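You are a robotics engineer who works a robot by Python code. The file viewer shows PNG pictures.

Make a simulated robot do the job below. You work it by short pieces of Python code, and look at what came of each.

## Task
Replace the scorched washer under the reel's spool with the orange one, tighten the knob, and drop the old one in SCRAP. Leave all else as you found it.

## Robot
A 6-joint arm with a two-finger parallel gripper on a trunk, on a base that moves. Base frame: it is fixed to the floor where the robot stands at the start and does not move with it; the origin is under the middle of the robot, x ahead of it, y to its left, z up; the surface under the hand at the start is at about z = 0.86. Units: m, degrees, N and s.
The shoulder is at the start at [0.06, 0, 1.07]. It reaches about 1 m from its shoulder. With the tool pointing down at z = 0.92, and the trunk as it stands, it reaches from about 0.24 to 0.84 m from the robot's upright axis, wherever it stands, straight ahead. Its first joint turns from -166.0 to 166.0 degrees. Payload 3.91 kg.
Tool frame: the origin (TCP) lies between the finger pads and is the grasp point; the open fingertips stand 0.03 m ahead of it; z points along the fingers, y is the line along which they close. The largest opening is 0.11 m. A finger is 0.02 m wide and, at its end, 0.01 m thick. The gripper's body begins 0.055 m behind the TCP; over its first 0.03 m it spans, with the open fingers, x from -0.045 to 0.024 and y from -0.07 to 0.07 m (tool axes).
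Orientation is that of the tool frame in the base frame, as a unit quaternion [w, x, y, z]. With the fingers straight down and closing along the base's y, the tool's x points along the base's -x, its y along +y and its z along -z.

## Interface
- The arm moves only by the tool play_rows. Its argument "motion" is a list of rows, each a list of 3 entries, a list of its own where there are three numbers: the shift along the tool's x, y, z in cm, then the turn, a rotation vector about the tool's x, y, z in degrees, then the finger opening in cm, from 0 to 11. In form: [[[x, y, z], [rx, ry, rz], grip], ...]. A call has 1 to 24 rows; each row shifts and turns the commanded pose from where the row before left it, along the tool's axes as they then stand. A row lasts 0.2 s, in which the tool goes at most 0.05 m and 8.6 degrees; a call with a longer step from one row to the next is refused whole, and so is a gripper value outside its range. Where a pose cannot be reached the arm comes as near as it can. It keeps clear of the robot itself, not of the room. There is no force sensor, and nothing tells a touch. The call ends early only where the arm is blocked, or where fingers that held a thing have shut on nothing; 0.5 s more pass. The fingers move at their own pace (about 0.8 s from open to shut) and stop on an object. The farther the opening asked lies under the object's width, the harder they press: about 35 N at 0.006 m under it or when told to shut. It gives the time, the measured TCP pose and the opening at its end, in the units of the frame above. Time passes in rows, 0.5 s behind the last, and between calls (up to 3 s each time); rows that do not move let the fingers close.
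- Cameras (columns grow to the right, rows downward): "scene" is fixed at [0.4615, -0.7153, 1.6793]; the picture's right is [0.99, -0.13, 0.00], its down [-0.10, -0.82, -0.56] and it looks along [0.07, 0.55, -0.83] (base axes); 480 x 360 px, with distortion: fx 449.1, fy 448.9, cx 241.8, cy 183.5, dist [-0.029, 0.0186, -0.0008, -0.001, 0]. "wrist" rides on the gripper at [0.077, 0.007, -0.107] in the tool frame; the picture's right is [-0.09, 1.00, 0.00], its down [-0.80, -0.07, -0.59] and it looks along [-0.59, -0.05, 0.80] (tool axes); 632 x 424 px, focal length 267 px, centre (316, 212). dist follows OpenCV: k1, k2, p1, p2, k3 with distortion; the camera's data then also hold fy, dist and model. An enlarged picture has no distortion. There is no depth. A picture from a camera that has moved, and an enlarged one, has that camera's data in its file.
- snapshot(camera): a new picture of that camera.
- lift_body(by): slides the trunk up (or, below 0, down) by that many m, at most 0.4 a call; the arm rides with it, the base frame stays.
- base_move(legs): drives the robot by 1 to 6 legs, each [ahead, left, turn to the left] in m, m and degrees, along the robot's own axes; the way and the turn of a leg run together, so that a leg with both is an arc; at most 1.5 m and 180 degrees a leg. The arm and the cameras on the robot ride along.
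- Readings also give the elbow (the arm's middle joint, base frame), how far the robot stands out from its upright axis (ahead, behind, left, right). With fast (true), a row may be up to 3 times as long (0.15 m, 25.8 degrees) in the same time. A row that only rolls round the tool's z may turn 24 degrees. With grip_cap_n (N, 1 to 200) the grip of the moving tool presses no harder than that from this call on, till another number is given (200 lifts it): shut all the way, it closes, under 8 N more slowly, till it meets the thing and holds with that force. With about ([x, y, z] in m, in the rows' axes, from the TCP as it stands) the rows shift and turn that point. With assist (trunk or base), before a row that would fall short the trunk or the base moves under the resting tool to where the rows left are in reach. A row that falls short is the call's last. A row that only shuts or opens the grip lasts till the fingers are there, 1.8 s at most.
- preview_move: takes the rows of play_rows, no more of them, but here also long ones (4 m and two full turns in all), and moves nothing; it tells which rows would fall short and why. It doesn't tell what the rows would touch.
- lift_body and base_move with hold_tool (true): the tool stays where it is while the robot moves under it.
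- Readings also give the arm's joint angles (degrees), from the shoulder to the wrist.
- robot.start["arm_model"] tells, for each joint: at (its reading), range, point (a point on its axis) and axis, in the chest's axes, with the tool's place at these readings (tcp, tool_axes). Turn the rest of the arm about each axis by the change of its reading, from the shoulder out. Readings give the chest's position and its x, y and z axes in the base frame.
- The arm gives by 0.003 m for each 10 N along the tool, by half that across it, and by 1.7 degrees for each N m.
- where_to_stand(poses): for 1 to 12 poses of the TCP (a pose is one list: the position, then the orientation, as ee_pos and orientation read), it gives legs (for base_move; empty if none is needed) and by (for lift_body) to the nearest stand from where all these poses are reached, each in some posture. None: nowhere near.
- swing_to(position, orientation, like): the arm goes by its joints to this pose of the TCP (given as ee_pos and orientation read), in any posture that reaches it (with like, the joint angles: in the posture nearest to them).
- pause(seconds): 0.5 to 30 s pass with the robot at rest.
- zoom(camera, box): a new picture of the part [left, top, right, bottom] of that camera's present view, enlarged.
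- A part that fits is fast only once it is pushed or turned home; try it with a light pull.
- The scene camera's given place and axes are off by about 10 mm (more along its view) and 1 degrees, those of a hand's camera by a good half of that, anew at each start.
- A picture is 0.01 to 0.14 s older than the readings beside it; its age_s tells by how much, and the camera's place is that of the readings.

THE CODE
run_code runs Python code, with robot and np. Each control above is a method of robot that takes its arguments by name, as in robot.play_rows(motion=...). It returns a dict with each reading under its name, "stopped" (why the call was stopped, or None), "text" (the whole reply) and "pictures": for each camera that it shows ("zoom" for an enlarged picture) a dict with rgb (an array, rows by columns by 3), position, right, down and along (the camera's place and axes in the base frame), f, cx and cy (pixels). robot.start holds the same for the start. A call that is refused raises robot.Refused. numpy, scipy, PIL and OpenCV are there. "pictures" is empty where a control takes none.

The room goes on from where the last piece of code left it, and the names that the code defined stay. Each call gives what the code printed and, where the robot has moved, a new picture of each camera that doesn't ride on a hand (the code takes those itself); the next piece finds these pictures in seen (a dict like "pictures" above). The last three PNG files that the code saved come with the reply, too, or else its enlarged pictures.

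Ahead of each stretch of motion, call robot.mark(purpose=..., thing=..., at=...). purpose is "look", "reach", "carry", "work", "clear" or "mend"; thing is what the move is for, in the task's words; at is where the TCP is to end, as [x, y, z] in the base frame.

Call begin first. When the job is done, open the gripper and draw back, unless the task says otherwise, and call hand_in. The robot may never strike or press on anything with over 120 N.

Request:
begin()

```text
The code runs in /workdir/runs/start0.
t: 0.0
ee_pos: [0.4866, 0.1373, 1.1833]
orientation: [0.0, 0.0, 1.0, 0.0]
width: 0.1101
joint angles: [-26.2, 19.3, 0.0, 79.4, 0.0, 81.3, 26.2]
elbow: [0.1456, 0.041, 1.4934]
trunk travel left (down, up): [-0.485, 0.055]
robot x, y, heading: [-0.0028, -0.004, -0.1]
stands out: [0.535, 0.28, 0.28, 0.28]
chest position: [0.0006, 0.0008, 1.0704]
chest axes: [[1.0, 0.0, -0.0007], [0.0, 1.0, -0.0005], [0.0007, 0.0005, 1.0]]
at 0 s; pictures: scene
```

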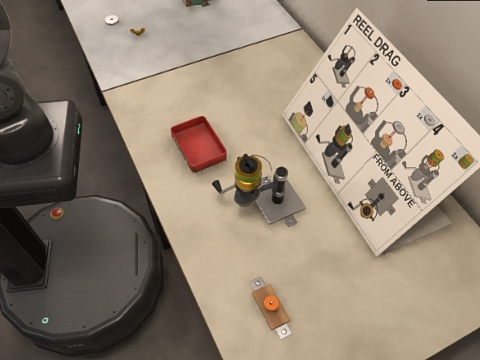

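```python
from PIL import Image
import json
def save(p,name): Image.fromarray(np.asarray(p['rgb']).astype(np.uint8)).save(name)
print({k:v for k,v in robot.start.items() if k not in('pictures',)})
r=robot.zoom(camera='scene',box=[280,0,480,260]); save(r['pictures']['zoom'],'card.png'); print(r['text'])
r=robot.zoom(camera='scene',box=[200,140,320,230]); save(r['pictures']['zoom'],'reel.png')
r=robot.snapshot(camera='wrist'); w0=r['pictures']['wrist']; save(w0,'w0.png'); print({k:v for k,v in w0.items() if k!='rgb'})
```

```text
{'stopped': None, 'text': 't: 0.0\nee_pos: [0.4866, 0.1373, 1.1833]\norientation: [0.0, 0.0, 1.0, 0.0]\nwidth: 0.1101\njoint angles: [-26.2, 19.3, 0.0, 79.4, 0.0, 81.3, 26.2]\nelbow: [0.1456, 0.041, 1.4934]\ntrunk travel left (down, up): [-0.485, 0.055]\nrobot x, y, heading: [-0.0028, -0.004, -0.1]\nstands out: [0.535, 0.28, 0.28, 0.28]\nchest position: [0.0006, 0.0008, 1.0704]\nchest axes: [[1.0, 0.0, -0.0007], [0.0, 1.0, -0.0005], [0.0007, 0.0005, 1.0]]', 't': 0.0, 'ee_pos': [0.4866, 0.1373, 1.1833], 'orientation': [0.0, 0.0, 1.0, 0.0], 'width': 0.1101, 'joint angles': [-26.2, 19.3, 0.0, 79.4, 0.0, 81.3, 26.2], 'elbow': [0.1456, 0.041, 1.4934], 'trunk travel left (down, up)': [-0.485, 0.055], 'robot x, y, heading': [-0.0028, -0.004, -0.1], 'stands out': [0.535, 0.28, 0.28, 0.28], 'chest position': [0.0006, 0.0008, 1.0704], 'chest axes': [[1.0, 0.0, -0.0007], [0.0, 1.0, -0.0005], [0.0007, 0.0005, 1.0]], 'arm_model': {'at': [-26.24, 19.29, 0.0, 79.42, 0.0, 81.29, 26.23], 'range': [[-164.0, 164.0], [-84.0, 118.0], [0.0, 0.0], [2.0, 152.0], [-164.0, 164.0], [-115.0, 115.0], [-172.0, 172.0]], 'point': [[0.0594, -0.0004, -0.1798], [0.0593, -0.0005, 0.0002], [0.0974, 0.0183, 0.122], [0.1441, 0.0412, 0.4226], [0.2395, 0.0882, 0.3558], [0.4853, 0.1368,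 0.319], [0.4854, 0.1369, 0.249]], 'axis': [[0.0007, 0.0005, -1.0], [-0.4421, 0.897, 0.0001], [0.0, 0.0, 0.0], [-0.4421, 0.897, 0.0001], [0.8867, 0.437, -0.1506], [-0.4421, 0.897, 0.0001], [0.0008, 0.0004, -1.0]], 'slides': [False, False, False, False, False, False, False], 'tcp': [0.4855, 0.1369, 0.114], 'tool_axes': [[-1.0, -0.0001, -0.0008], [-0.0001, 1.0, 0.0004], [0.0008, 0.0004, -1.0]]}}
1.37 times; it has an f, cx and cy of its own
{'position': array([0.4092, 0.146 , 1.2916]), 'right': array([ 0.088 ,  0.9961, -0.0011]), 'down': array([ 0.8011, -0.0702,  0.5943]), 'along': array([ 0.5919, -0.0531, -0.8042]), 'f': 267.1, 'cx': 316.0, 'cy': 212.0, 'age_s': 0.021}
at 0 s; pictures: card.png, reel.png, w0.png
```

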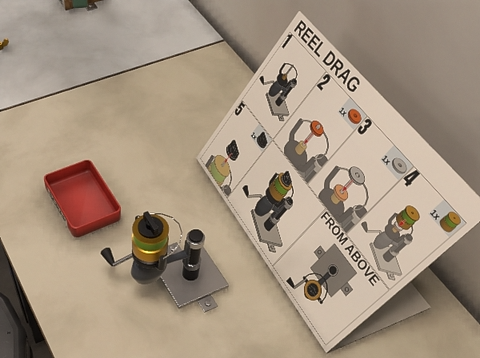

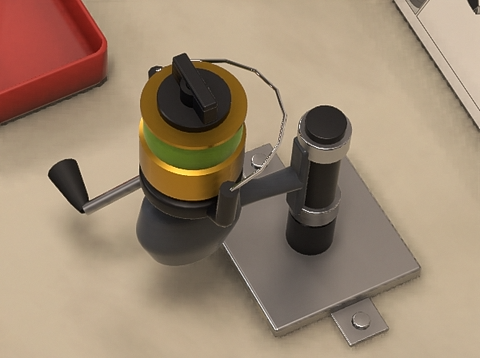

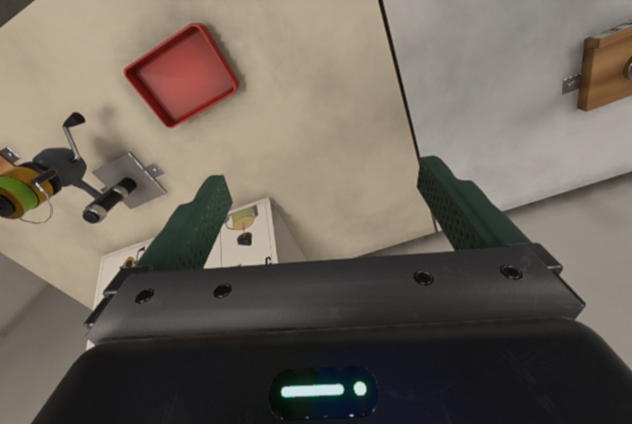

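```python
import cv2
def Z(box,cam='scene'):
    r=robot.zoom(camera=cam,box=box); return r['pictures']['zoom']
def up(p,k=2): 
    a=np.asarray(p['rgb']).astype(np.uint8); return cv2.resize(a,None,fx=k,fy=k,interpolation=cv2.INTER_CUBIC)
def sv(a,name): Image.fromarray(a).save(name)
sv(up(Z([320,30,420,130])),'c1.png')
sv(up(Z([370,95,480,205])),'c2.png')
sv(up(Z([280,75,380,185])),'c3.png')
```

```text
at 0 s; pictures: c1.png, c2.png, c3.png
```

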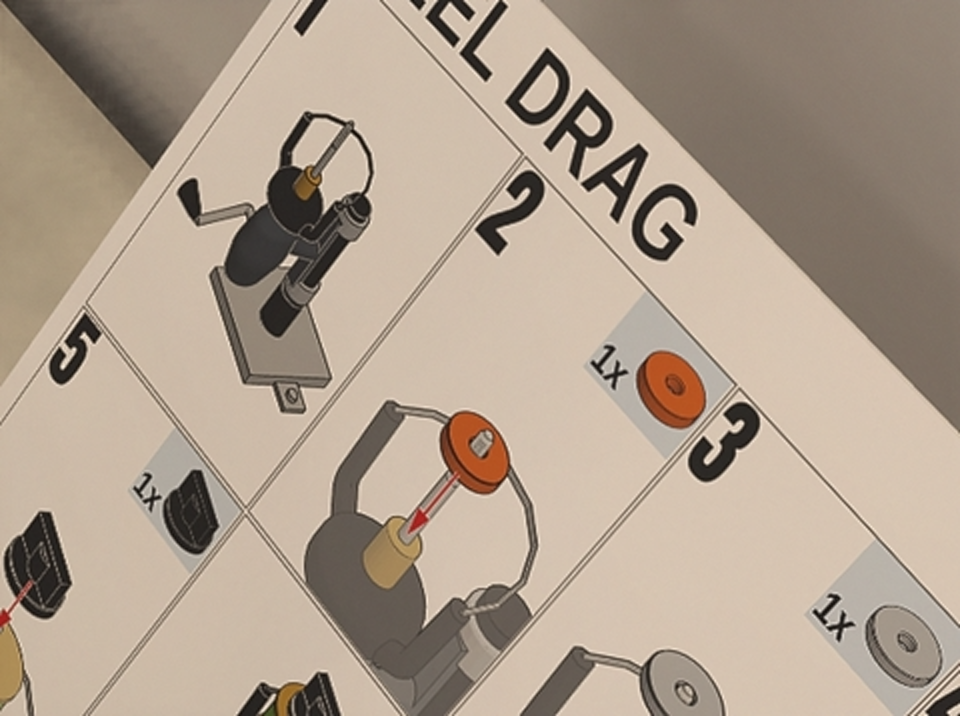

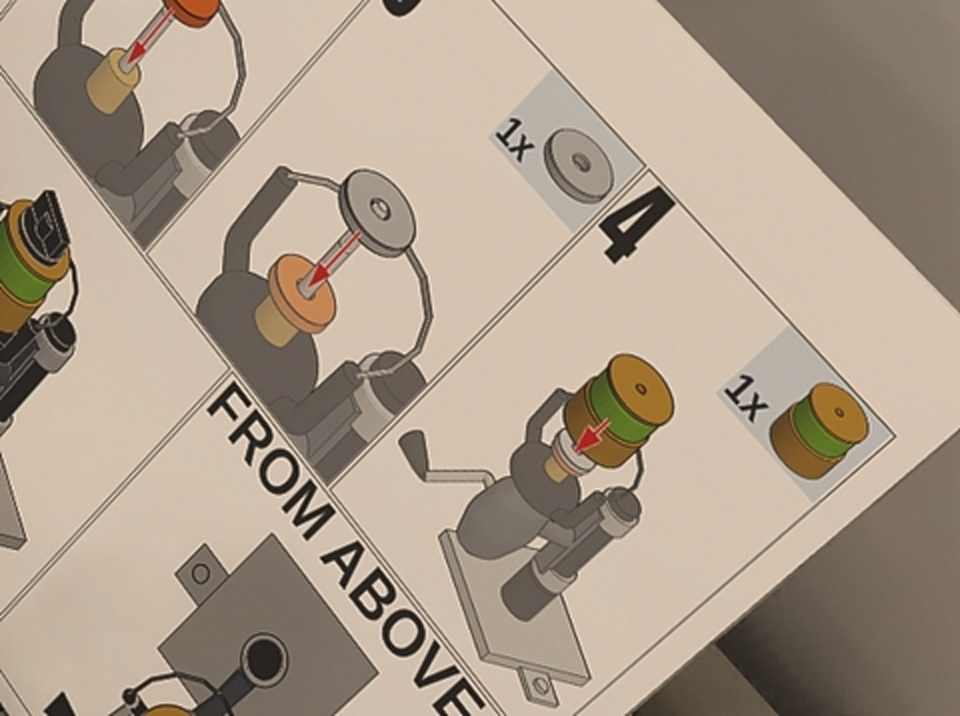

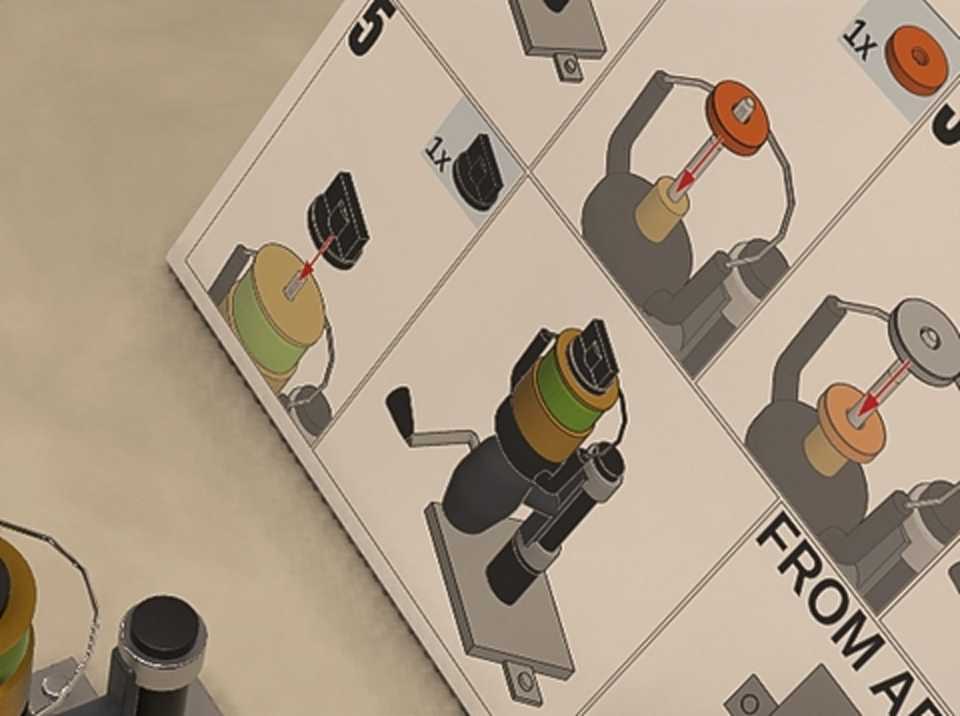

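```python
zo=Z([235,275,315,335]);sv(up(zo),'c1.png')
zt=Z([155,110,245,178]);sv(up(zt),'c2.png')
zr=Z([210,147,290,207]);sv(up(zr),'c3.png')
for p in (zo,zt,zr): print({k:v for k,v in p.items() if k!='rgb'})
```

```text
{'position': array([ 0.4615, -0.7153,  1.6793]), 'right': array([ 0.9921, -0.1256,  0.    ]), 'down': array([-0.1043, -0.8237, -0.5573]), 'along': array([ 0.07  ,  0.5529, -0.8303]), 'f': 2656.3, 'cx': 42.1, 'cy': -542.6, 'age_s': 0.07}
{'position': array([ 0.4615, -0.7153,  1.6793]), 'right': array([ 0.9921, -0.1256,  0.    ]), 'down': array([-0.1043, -0.8237, -0.5573]), 'along': array([ 0.07  ,  0.5529, -0.8303]), 'f': 2366.2, 'cx': 460.2, 'cy': 387.4, 'age_s': 0.07}
{'position': array([ 0.4615, -0.7153,  1.6793]), 'right': array([ 0.9921, -0.1256,  0.    ]), 'down': array([-0.1043, -0.8237, -0.5573]), 'along': array([ 0.07  ,  0.5529, -0.8303]), 'f': 2678.2, 'cx': 190.9, 'cy': 218.0, 'age_s': 0.07}
at 0 s; pictures: c1.png, c2.png, c3.png
```

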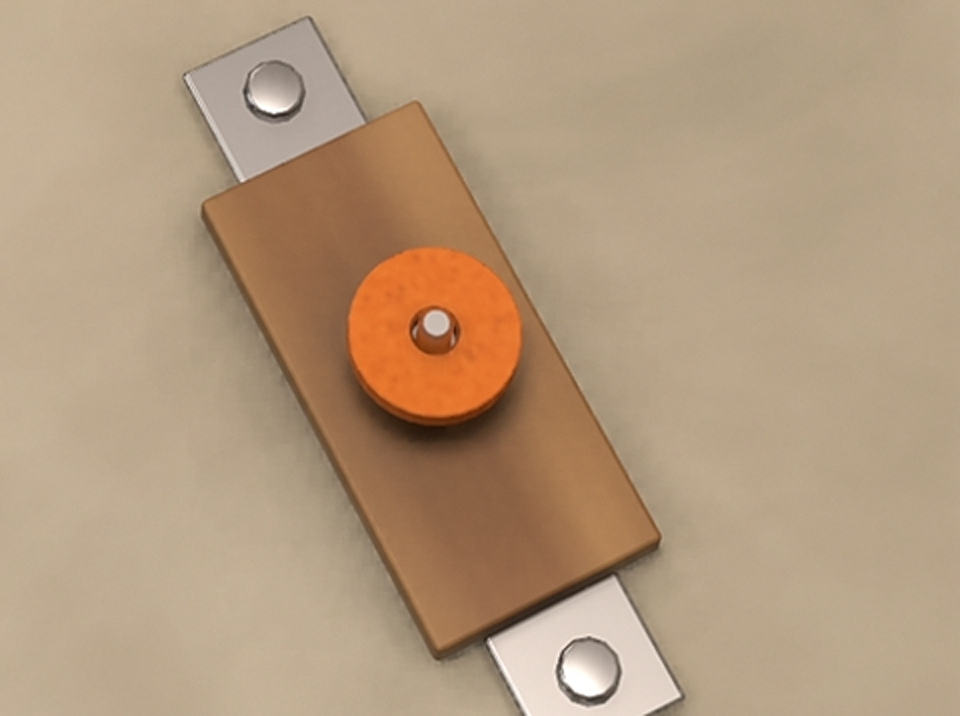

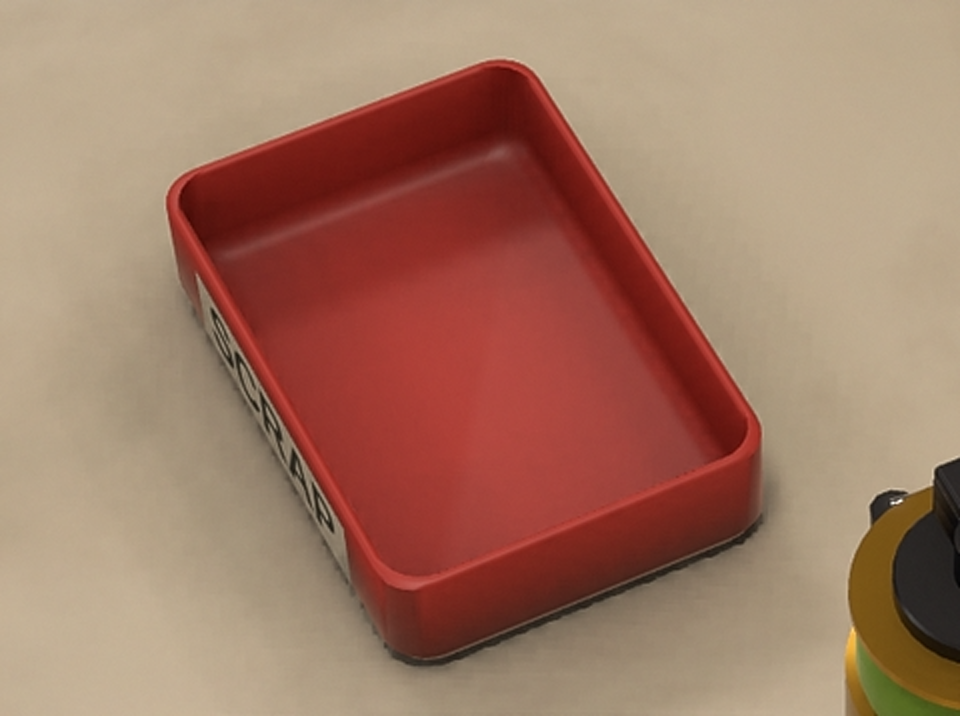

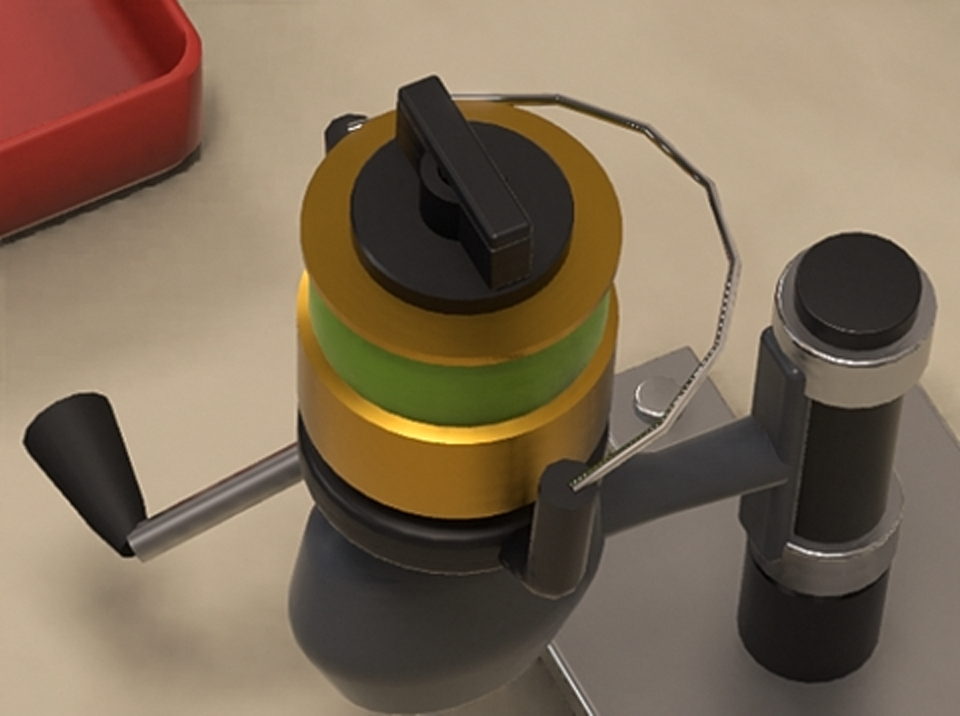

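```python
wz1=Z([0,105,180,235],'wrist');sv(up(wz1,1.6),'c1.png')
wz2=Z([0,150,110,228],'wrist');sv(up(wz2,1.6),'c2.png')
zc=Z([335,150,425,245]);sv(up(zc),'c3.png')
for p in (wz1,wz2): print({k:v for k,v in p.items() if k!='rgb'},p['rgb'].shape)
```

```text
{'position': array([0.4092, 0.146 , 1.2916]), 'right': array([ 0.088 ,  0.9961, -0.0011]), 'down': array([ 0.8011, -0.0702,  0.5943]), 'along': array([ 0.5919, -0.0531, -0.8042]), 'f': 871.3, 'cx': 1030.6, 'cy': 349.0, 'age_s': 0.021} (424, 632, 3)
{'position': array([0.4092, 0.146 , 1.2916]), 'right': array([ 0.088 ,  0.9961, -0.0011]), 'down': array([ 0.8011, -0.0702,  0.5943]), 'along': array([ 0.5919, -0.0531, -0.8042]), 'f': 1452.1, 'cx': 1717.7, 'cy': 337.0, 'age_s': 0.021} (424, 632, 3)
at 0 s; pictures: c1.png, c2.png, c3.png
```

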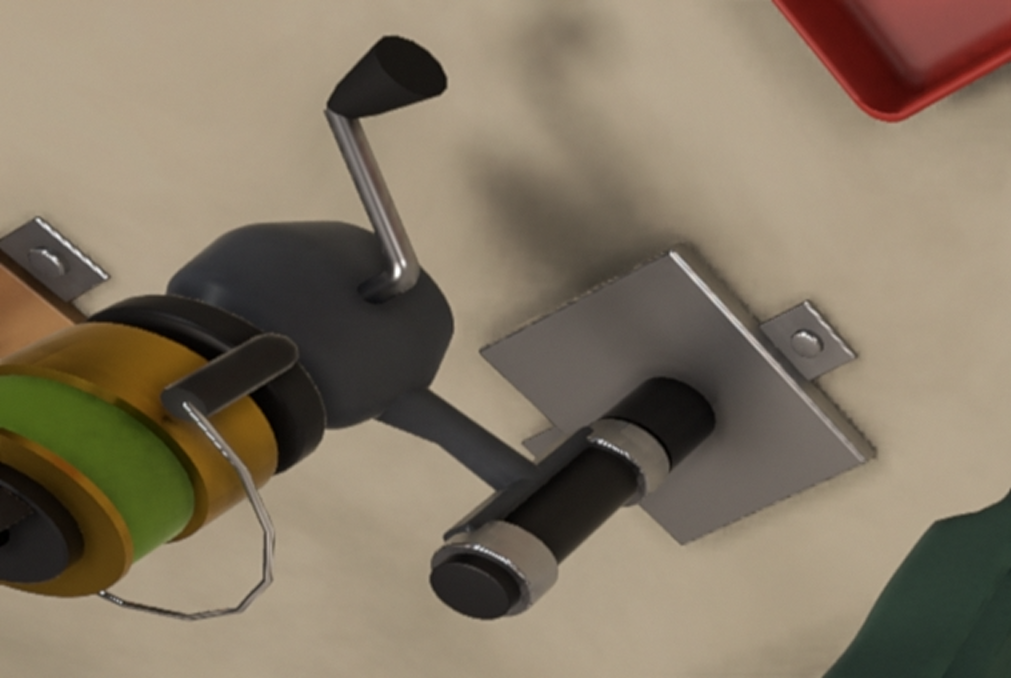

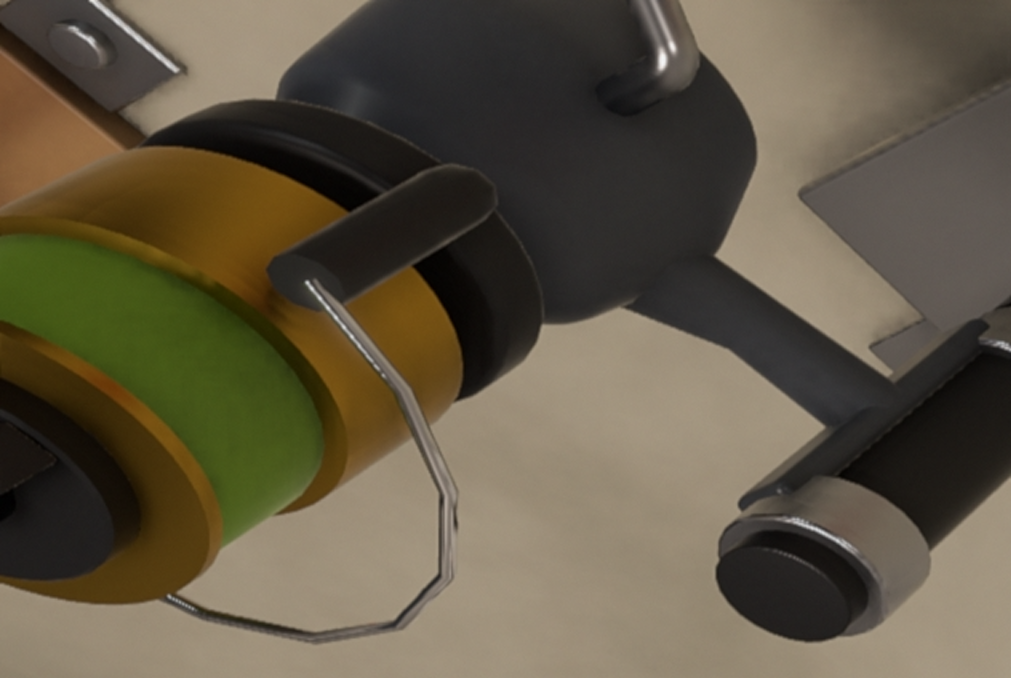

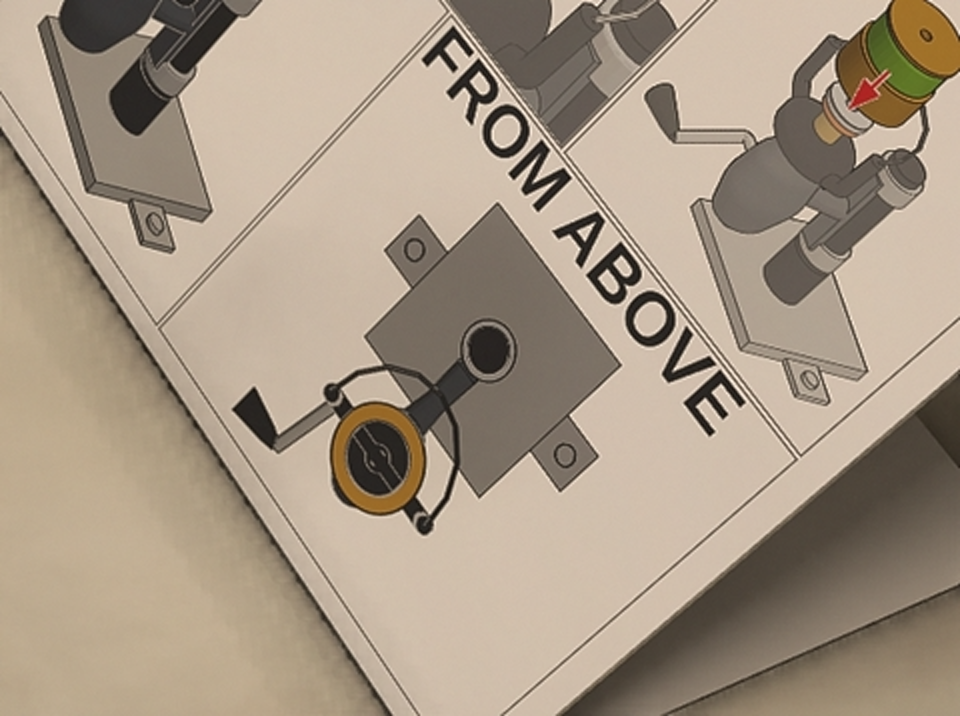

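```python
from scipy.spatial.transform import Rotation as Rot
np.set_printoptions(precision=4,suppress=True)
def ray(p,u,v,k=1):
    u=(u+.5)/k-.5; v=(v+.5)/k-.5
    d=np.array(p['right'])*(u-p['cx'])/p['f']+np.array(p['down'])*(v-p['cy'])/p['f']+np.array(p['along'])
    return np.array(p['position']),d/np.linalg.norm(d)
def tri(*rs):
    A=np.zeros((3,3));b=np.zeros(3)
    for o,d in rs:
        M=np.eye(3)-np.outer(d,d);A+=M;b+=M@o
    x=np.linalg.solve(A,b)
    return x,[round(float(np.linalg.norm(np.cross(x-o,d))),4) for o,d in rs]
def onz(r,z):
    o,d=r; return o+d*(z-o[2])/d[2]
def proj(p,X,k=1):
    d=np.asarray(X)-p['position']; z=d@p['along']
    u=p['cx']+p['f']*(d@p['right'])/z; v=p['cy']+p['f']*(d@p['down'])/z
    return np.stack([(u+.5)*k-.5,(v+.5)*k-.5],-1)
print('post',tri(ray(zr,859,284,2),ray(wz1,470,587,1.6)))
print('bail far',tri(ray(zr,345,128,2),ray(wz1,183,404,1.6)))
print('screw',tri(ray(zr,657,397,2),ray(wz1,806,343,1.6)))
print('screw wood',tri(ray(zo,274,88,2),ray(wz1,45,262,1.6)))
print('crank',tri(ray(zr,135,548,2),ray(wz1,338,112,1.6)))
print('tray',tri(ray(zt,748,438,2),ray(w0,170,126)),tri(ray(zt,400,585,2),ray(w0,125,72)),tri(ray(zt,175,185,2),ray(w0,199,24)),tri(ray(zt,512,62,2),ray(w0,237,89)))
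for z in (1.0,1.02,1.04,1.06): print(z,onz(ray(zr,461,230,2),z),onz(ray(zr,301,222,2),z),onz(ray(zr,622,238,2),z))
```

```text
post (array([ 0.6133, -0.2173,  0.9696]), [0.0115, 0.0115])
bail far (array([ 0.5304, -0.2072,  1.0099]), [0.0112, 0.0112])
screw (array([ 0.5944, -0.1635,  0.8619]), [0.0129, 0.0129])
screw wood (array([ 0.5441, -0.3991,  0.8636]), [0.0122, 0.0122])
crank (array([ 0.493 , -0.2211,  0.9149]), [0.0117, 0.0117])
tray (array([ 0.5146, -0.0909,  0.8829]), [0.0118, 0.0118]) (array([ 0.4381, -0.1223,  0.8825]), [0.0112, 0.0112]) (array([ 0.395 , -0.0037,  0.8783]), [0.0107, 0.0107]) (array([0.4728, 0.0244, 0.8803]), [0.0115, 0.0115])
1.0 [ 0.5359 -0.2258  1.    ] [ 0.5112 -0.2211  1.    ] [ 0.5607 -0.2305  1.    ]
1.02 [ 0.5337 -0.2402  1.02  ] [ 0.5097 -0.2357  1.02  ] [ 0.5578 -0.2448  1.02  ]
1.04 [ 0.5315 -0.2546  1.04  ] [ 0.5083 -0.2502  1.04  ] [ 0.5549 -0.2591  1.04  ]
1.06 [ 0.5293 -0.269   1.06  ] [ 0.5068 -0.2648  1.06  ] [ 0.552  -0.2733  1.06  ]
at 0 s; pictures: none, as the robot has not moved
```

```python
import time
def mosaic(cam,k=3,box=None):
    W,H=(632,424) if cam=='wrist' else (480,360)
    f0,cx0,cy0=(267.1,316.,212.) if cam=='wrist' else (449.,241.8,183.5)
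    if box is None: box=[0,0,W,H]
    tw,th=W/k,H/k
    nx=int(np.ceil((box[2]-box[0]-tw)/(tw*.88)-1e-6))+1; ny=int(np.ceil((box[3]-box[1]-th)/(th*.88)-1e-6))+1
    OW,OH=int((box[2]-box[0])*k),int((box[3]-box[1])*k)
    F=f0*k;CX=(cx0-box[0])*k;CY=(cy0-box[1])*k
    out=np.zeros((OH,OW,3),np.float32);wt=np.zeros((OH,OW),np.float32)
    for x in np.linspace(box[0],max(box[0],box[2]-tw),max(nx,1)):
        for y in np.linspace(box[1],max(box[1],box[3]-th),max(ny,1)):
            p=Z([int(round(x)),int(round(y)),min(W,int(round(x+tw))),min(H,int(round(y+th)))],cam)
            s=F/p['f'];M=np.array([[s,0,CX-s*p['cx']],[0,s,CY-s*p['cy']]])
            a=np.asarray(p['rgb']).astype(np.float32);h,w=a.shape[:2]
            m=np.outer(np.minimum(np.arange(h),np.arange(h)[::-1]).clip(0,20),np.minimum(np.arange(w),np.arange(w)[::-1]).clip(0,20)).astype(np.float32)
            m=cv2.warpAffine(m,M,(OW,OH));out+=cv2.warpAffine(a,M,(OW,OH),flags=cv2.INTER_CUBIC,borderMode=cv2.BORDER_REPLICATE)*m[...,None];wt+=m
    q=dict(p);q.update(rgb=(out/np.maximum(wt,1e-6)[...,None]).clip(0,255).astype(np.uint8),f=F,cx=CX,cy=CY,cam=cam)
    q['ee']=np.array(last['ee_pos']);q['quat']=np.array(last['orientation']);q['width']=last['width']
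    return q
last=robot.start
t=time.time();W0=mosaic('wrist',3);print(time.time()-t)
S0=mosaic('scene',4,[150,90,340,350]);print(time.time()-t)
sv(W0['rgb'][:800,:1400],'c1.png');sv(S0['rgb'],'c2.png')
r=robot.zoom(camera='wrist',box=[216,112,416,312]);print(r.keys(),r['text'],{k:v for k,v in r['pictures']['zoom'].items() if k!='rgb'})
```

```text
6.697043418884277
8.846078395843506
dict_keys(['stopped', 'text', '2.12 times; it has an f, cx and cy of its own', 'pictures']) 2.12 times; it has an f, cx and cy of its own {'position': array([0.4092, 0.146 , 1.2916]), 'right': array([ 0.088 ,  0.9961, -0.0011]), 'down': array([ 0.8011, -0.0702,  0.5943]), 'along': array([ 0.5919, -0.0531, -0.8042]), 'f': 566.3, 'cx': 316.0, 'cy': 212.0, 'age_s': 0.021}
at 0 s; pictures: c1.png, c2.png
```

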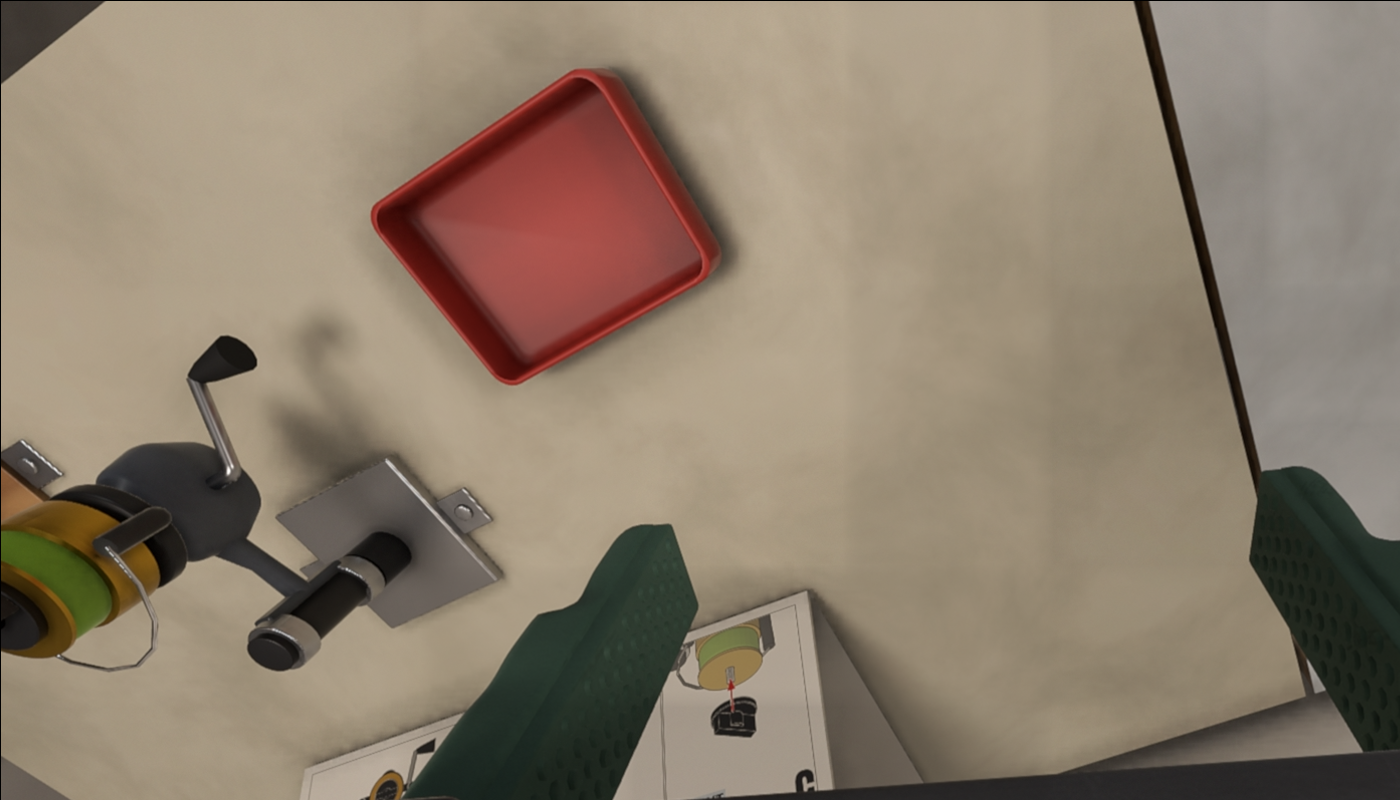

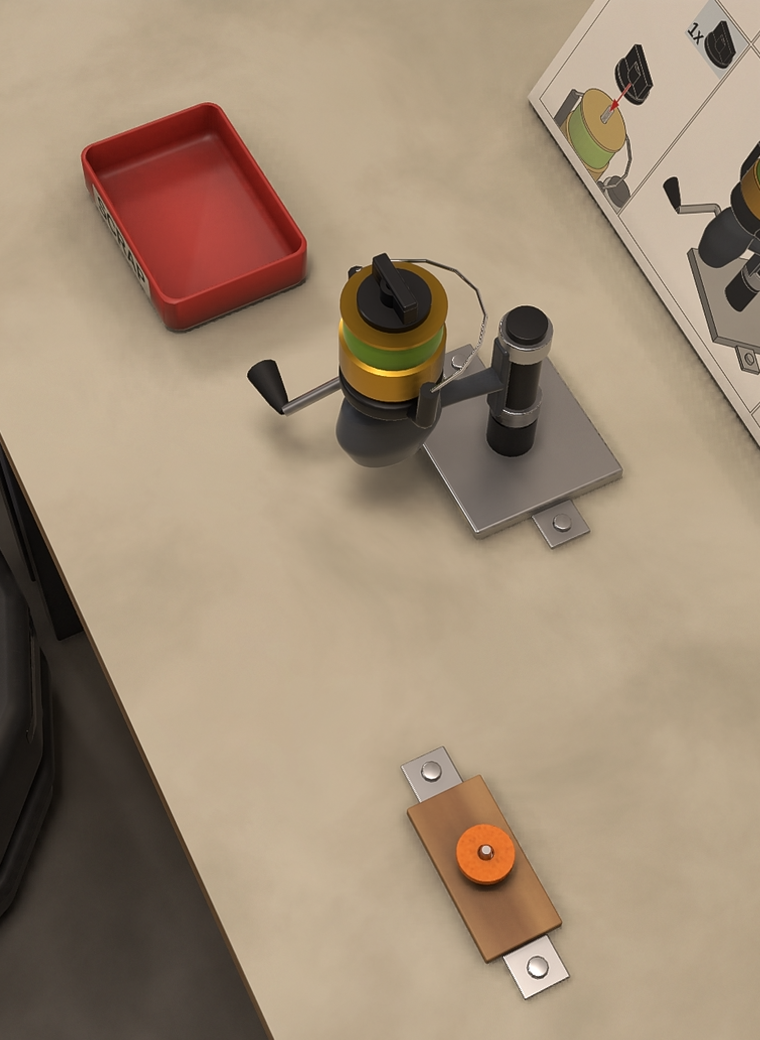

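```python
def ray(p,u,v,k=1):
    u=u/k; v=v/k
    d=np.array(p['right'])*(u-p['cx'])/p['f']+np.array(p['down'])*(v-p['cy'])/p['f']+np.array(p['along'])
    return np.array(p['position']),d/np.linalg.norm(d)
def proj(p,X,k=1):
    d=np.asarray(X)-p['position']; z=d@p['along']
    return np.stack([p['cx']+p['f']*(d@p['right'])/z,p['cy']+p['f']*(d@p['down'])/z],-1)*k
def Q2R(q): return Rot.from_quat([q[1],q[2],q[3],q[0]])
R0=Q2R([0,0,1,0])
def RY(psi): return Rot.from_euler('z',psi,degrees=True)*R0
def yaw_of(q):
    return (Q2R(q)*R0.inv()).as_euler('zyx',degrees=True)
cmd={'p':np.array(last['ee_pos']),'psi':0.0,'g':11.0}
def rows_from(states):
    rows=[];p,psi=cmd['p'],cmd['psi']
    for (q,ps,g) in states:
        d=RY(psi).inv().apply(np.array(q)-p)*100
        rows.append([[round(float(x),4) for x in d],[0,0,round(float(-(ps-psi)),4)],round(float(g),3)])
        p,psi=np.array(q),ps
    return rows
def show():
    print('t',last['t'],'pos',last['ee_pos'],'err mm',(np.array(last['ee_pos'])-cmd['p'])*1000,'ypr',yaw_of(last['orientation']).round(2),'cmd psi',round(cmd['psi'],1),'w',last['width'],'j',last['joint angles'],'stop',last['stopped'])
def play(states,**kw):
    global last
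    for i in range(0,len(states),24):
        st=states[i:i+24]
        last=robot.play_rows(motion=rows_from(st),**kw)
        cmd.update(p=np.array(st[-1][0]),psi=st[-1][1],g=st[-1][2])
        show()
        if last['stopped']: print(last['text']); raise RuntimeError('stopped')
    return last
def seg(a,b,v=0.04,w=8.3):
    # straight piece from state a to state b
    n=int(max(1,np.ceil(np.linalg.norm(np.array(b[0])-a[0])/v-1e-9),np.ceil(abs(b[1]-a[1])/w-1e-9)))
    return [(np.array(a[0])+(np.array(b[0])-a[0])*s,a[1]+(b[1]-a[1])*s,a[2]+(b[2]-a[2])*s) for s in np.arange(1,n+1)/n]
def cur(): return (cmd['p'].copy(),cmd['psi'],cmd['g'])
robot.mark(purpose='reach',thing='knob',at=[0.545,-0.24,1.06])
play(seg(cur(),([0.520,-0.08,1.165],-40,7.0),v=0.04))
W1=mosaic('wrist',3);sv(W1['rgb'][:900],'c1.png')
```

```text
t 2.5 pos [0.5181, -0.0808, 1.1665] err mm [-1.9 -0.8  1.5] ypr [-39.99   0.11   0.04] cmd psi -40.0 w 0.0695 j [1.8, 22.2, 0.0, 78.5, 0.0, 79.5, 38.1] stop None
at 2 s; pictures: scene, c1.png
```

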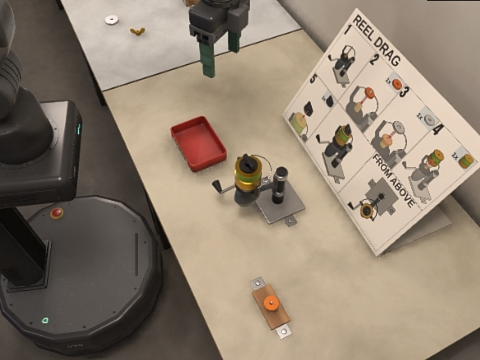

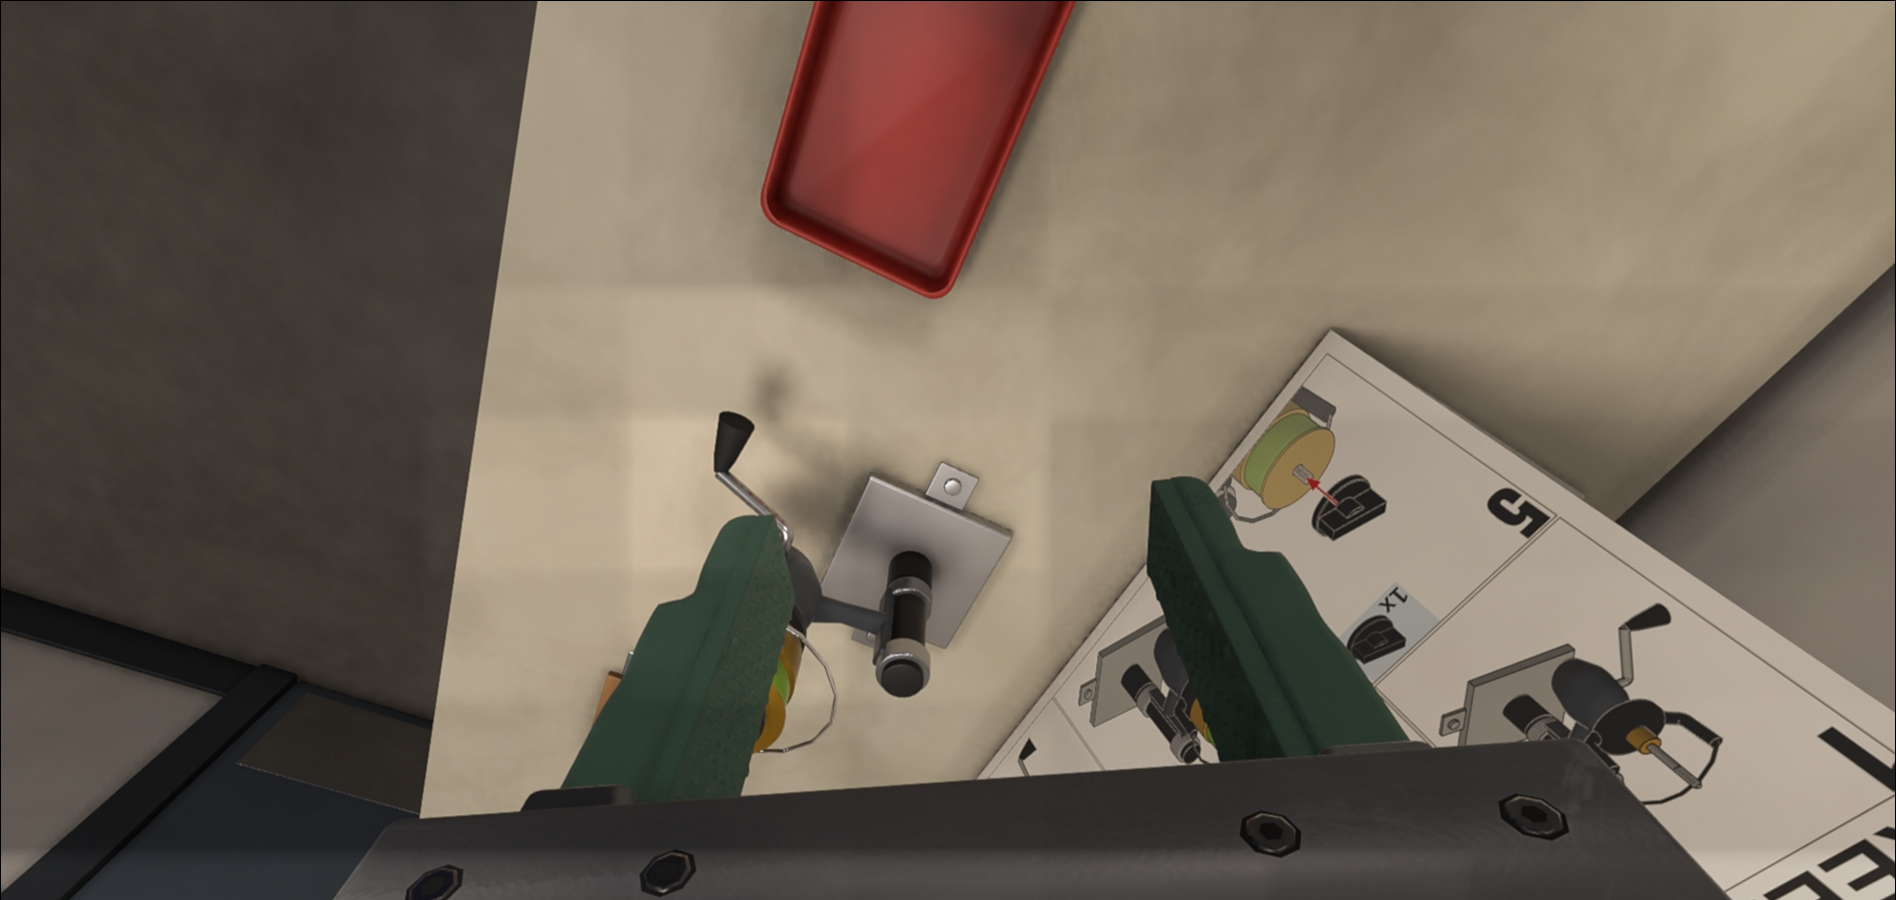

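```python
print(last['text']); print({k:v for k,v in W1.items() if k!='rgb'})
S1=mosaic('scene',6,[170,0,270,90]);sv(up(S1,2),'c1.png')
play(seg(cur(),([0.543,-0.235,1.105],-70,4.5),v=0.04))
print(last['text'])
W2=mosaic('wrist',3);sv(W2['rgb'][:900],'c2.png')
S2=mosaic('scene',6,[190,60,320,230]);sv(S2['rgb'],'c3.png')
```

```text
t: 2.5
ee_pos: [0.5181, -0.0808, 1.1665]
orientation: [-0.001, 0.342, 0.94, 0.0]
width: 0.0695
joint angles: [1.8, 22.2, 0.0, 78.5, 0.0, 79.5, 38.1]
elbow: [0.1735, -0.0064, 1.4868]
joints allow a turn about the tool's z of: [130.0, -210.0]
trunk travel left (down, up): [-0.485, 0.055]
robot x, y, heading: [-0.0028, -0.004, -0.1]
stands out: [0.573, 0.28, 0.28, 0.28]
chest position: [0.0017, -0.0001, 1.0689]
chest axes: [[1.0, 0.0, -0.0008], [0.0, 1.0, 0.0001], [0.0008, -0.0001, 1.0]]
{'position': array([ 0.4628, -0.0232,  1.2732]), 'right': array([ 0.707 ,  0.7073, -0.002 ]), 'down': array([ 0.5711, -0.5692,  0.5915]), 'along': array([ 0.4171, -0.4193, -0.8063]), 'f': 801.3000000000001, 'cx': 948.0, 'cy': 636.0, 'age_s': 0.029, 'cam': 'wrist', 'ee': array([ 0.5181, -0.0808,  1.1665]), 'quat': array([-0.001,  0.342,  0.94 ,  0.   ]), 'width': 0.0695}
t 4.1 pos [0.5414, -0.2366, 1.1059] err mm [-1.6 -1.6  0.9] ypr [-69.8   -0.04   0.25] cmd psi -70.0 w 0.0449 j [19.3, 33.9, 0.0, 71.5, 0.3, 74.6, 50.6] stop None
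t: 4.1
ee_pos: [0.5414, -0.2366, 1.1059]
orientation: [-0.001, 0.572, 0.82, 0.002]
width: 0.0449
joint angles: [19.3, 33.9, 0.0, 71.5, 0.3, 74.6, 50.6]
elbow: [0.2457, -0.0639, 1.4561]
joints allow a turn about the tool's z of: [120.0, -220.0]
trunk travel left (down, up): [-0.485, 0.055]
robot x, y, heading: [-0.0028, -0.004, -0.1]
stands out: [0.611, 0.28, 0.28, 0.285]
chest position: [0.0019, -0.0006, 1.0689]
chest axes: [[1.0, 0.0, -0.001], [0.0, 1.0, 0.0006], [0.001, -0.0006, 1.0]]
at 4 s; pictures: scene, c1.png, c2.png, c3.png
```

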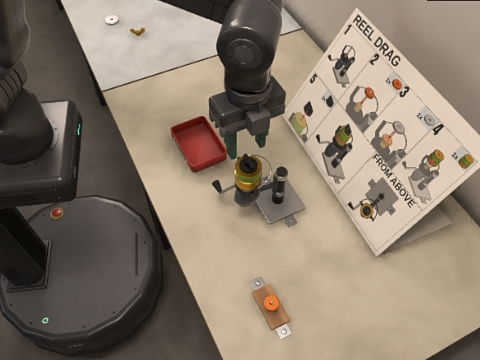

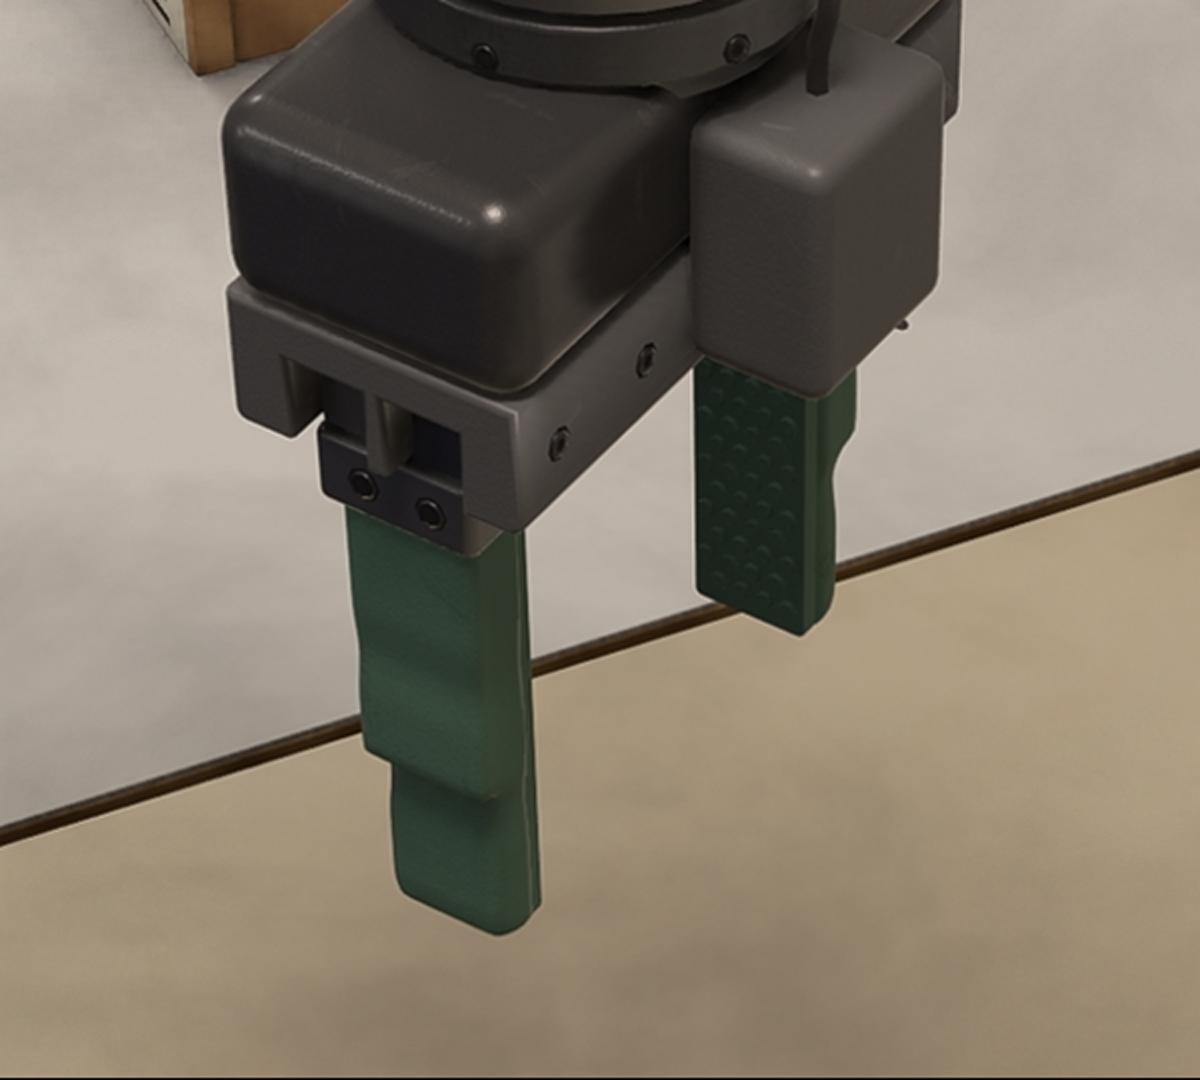

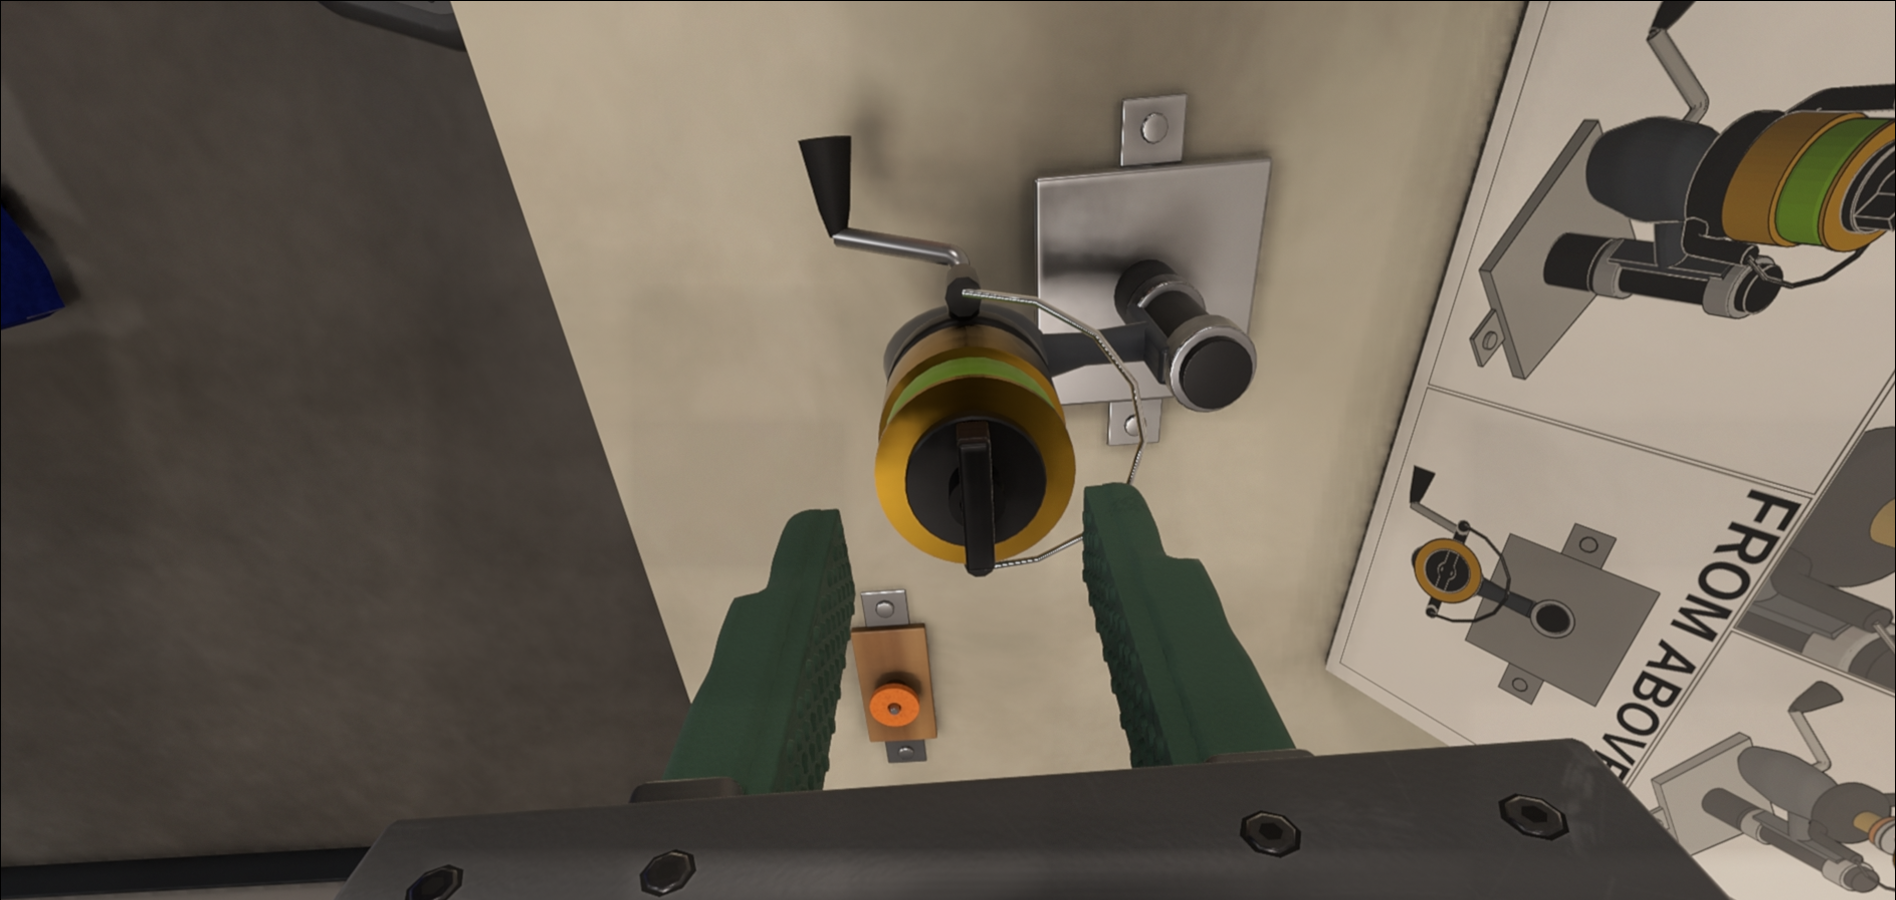

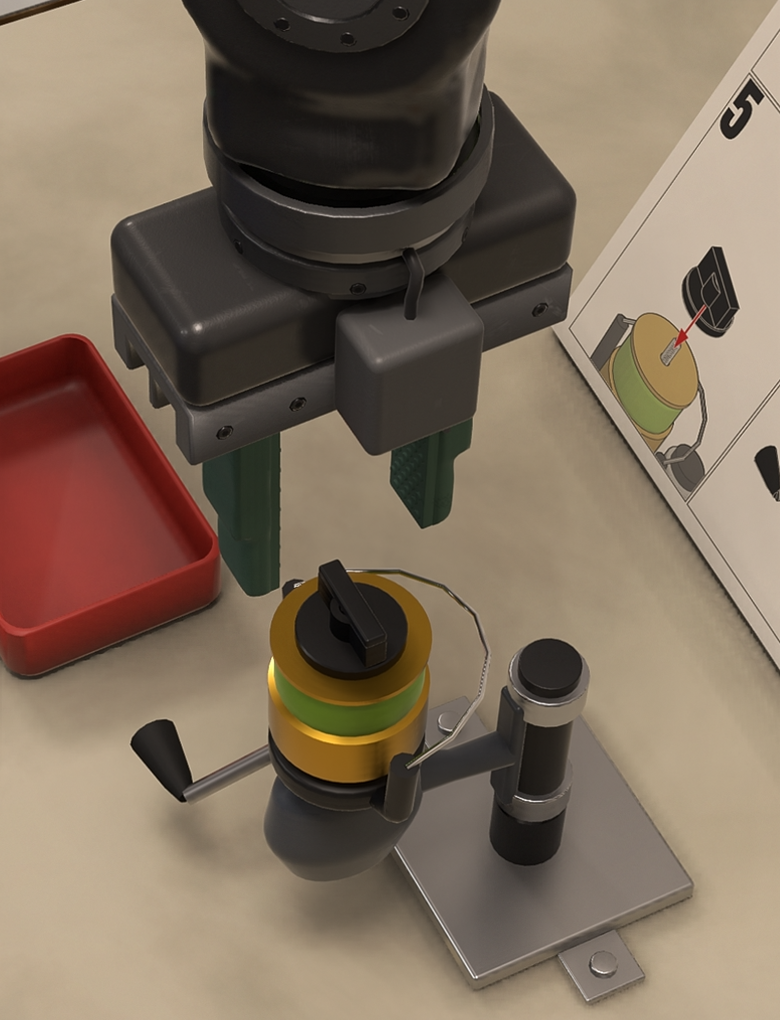

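```python
def camR(p): 
    M=np.stack([p['right'],p['down'],p['along']],1);return Rot.from_matrix(M)
cm=[([0.4866,0.1373,1.1833],0),([0.520,-0.08,1.165],-40),([0.543,-0.235,1.105],-70)]
for W,(p,ps) in zip((W0,W1,W2),cm):
    W['cp']=np.array(p);W['cpsi']=ps
    print(RY(ps).inv().apply(W['position']-p),Q2R(W['quat']).inv().apply(W['position']-W['ee']),(RY(ps).inv()*camR(W)).as_rotvec(degrees=True),(Q2R(W['quat']).inv()*camR(W)).as_rotvec(degrees=True))
W2z=mosaic('wrist',6,[240,20,440,260]);sv(W2z['rgb'],'c1.png')
sv(up({'rgb':S2['rgb'][400:850,150:620]},2.5),'c2.png')
```

```text
[ 0.0774  0.0087 -0.1083] [ 0.0774  0.0087 -0.1083] [-27.546 -30.183  91.482] [-27.546 -30.183  91.482]
[ 0.0803  0.0067 -0.1082] [ 0.0796  0.0085 -0.1066] [-27.3594 -30.0378  91.4466] [-27.4744 -30.0932  91.4552]
[ 0.0765  0.0047 -0.1078] [ 0.0778  0.0073 -0.1066] [-27.5738 -29.7696  91.589 ] [-27.628  -30.0987  91.7058]
at 4 s; pictures: c1.png, c2.png
```

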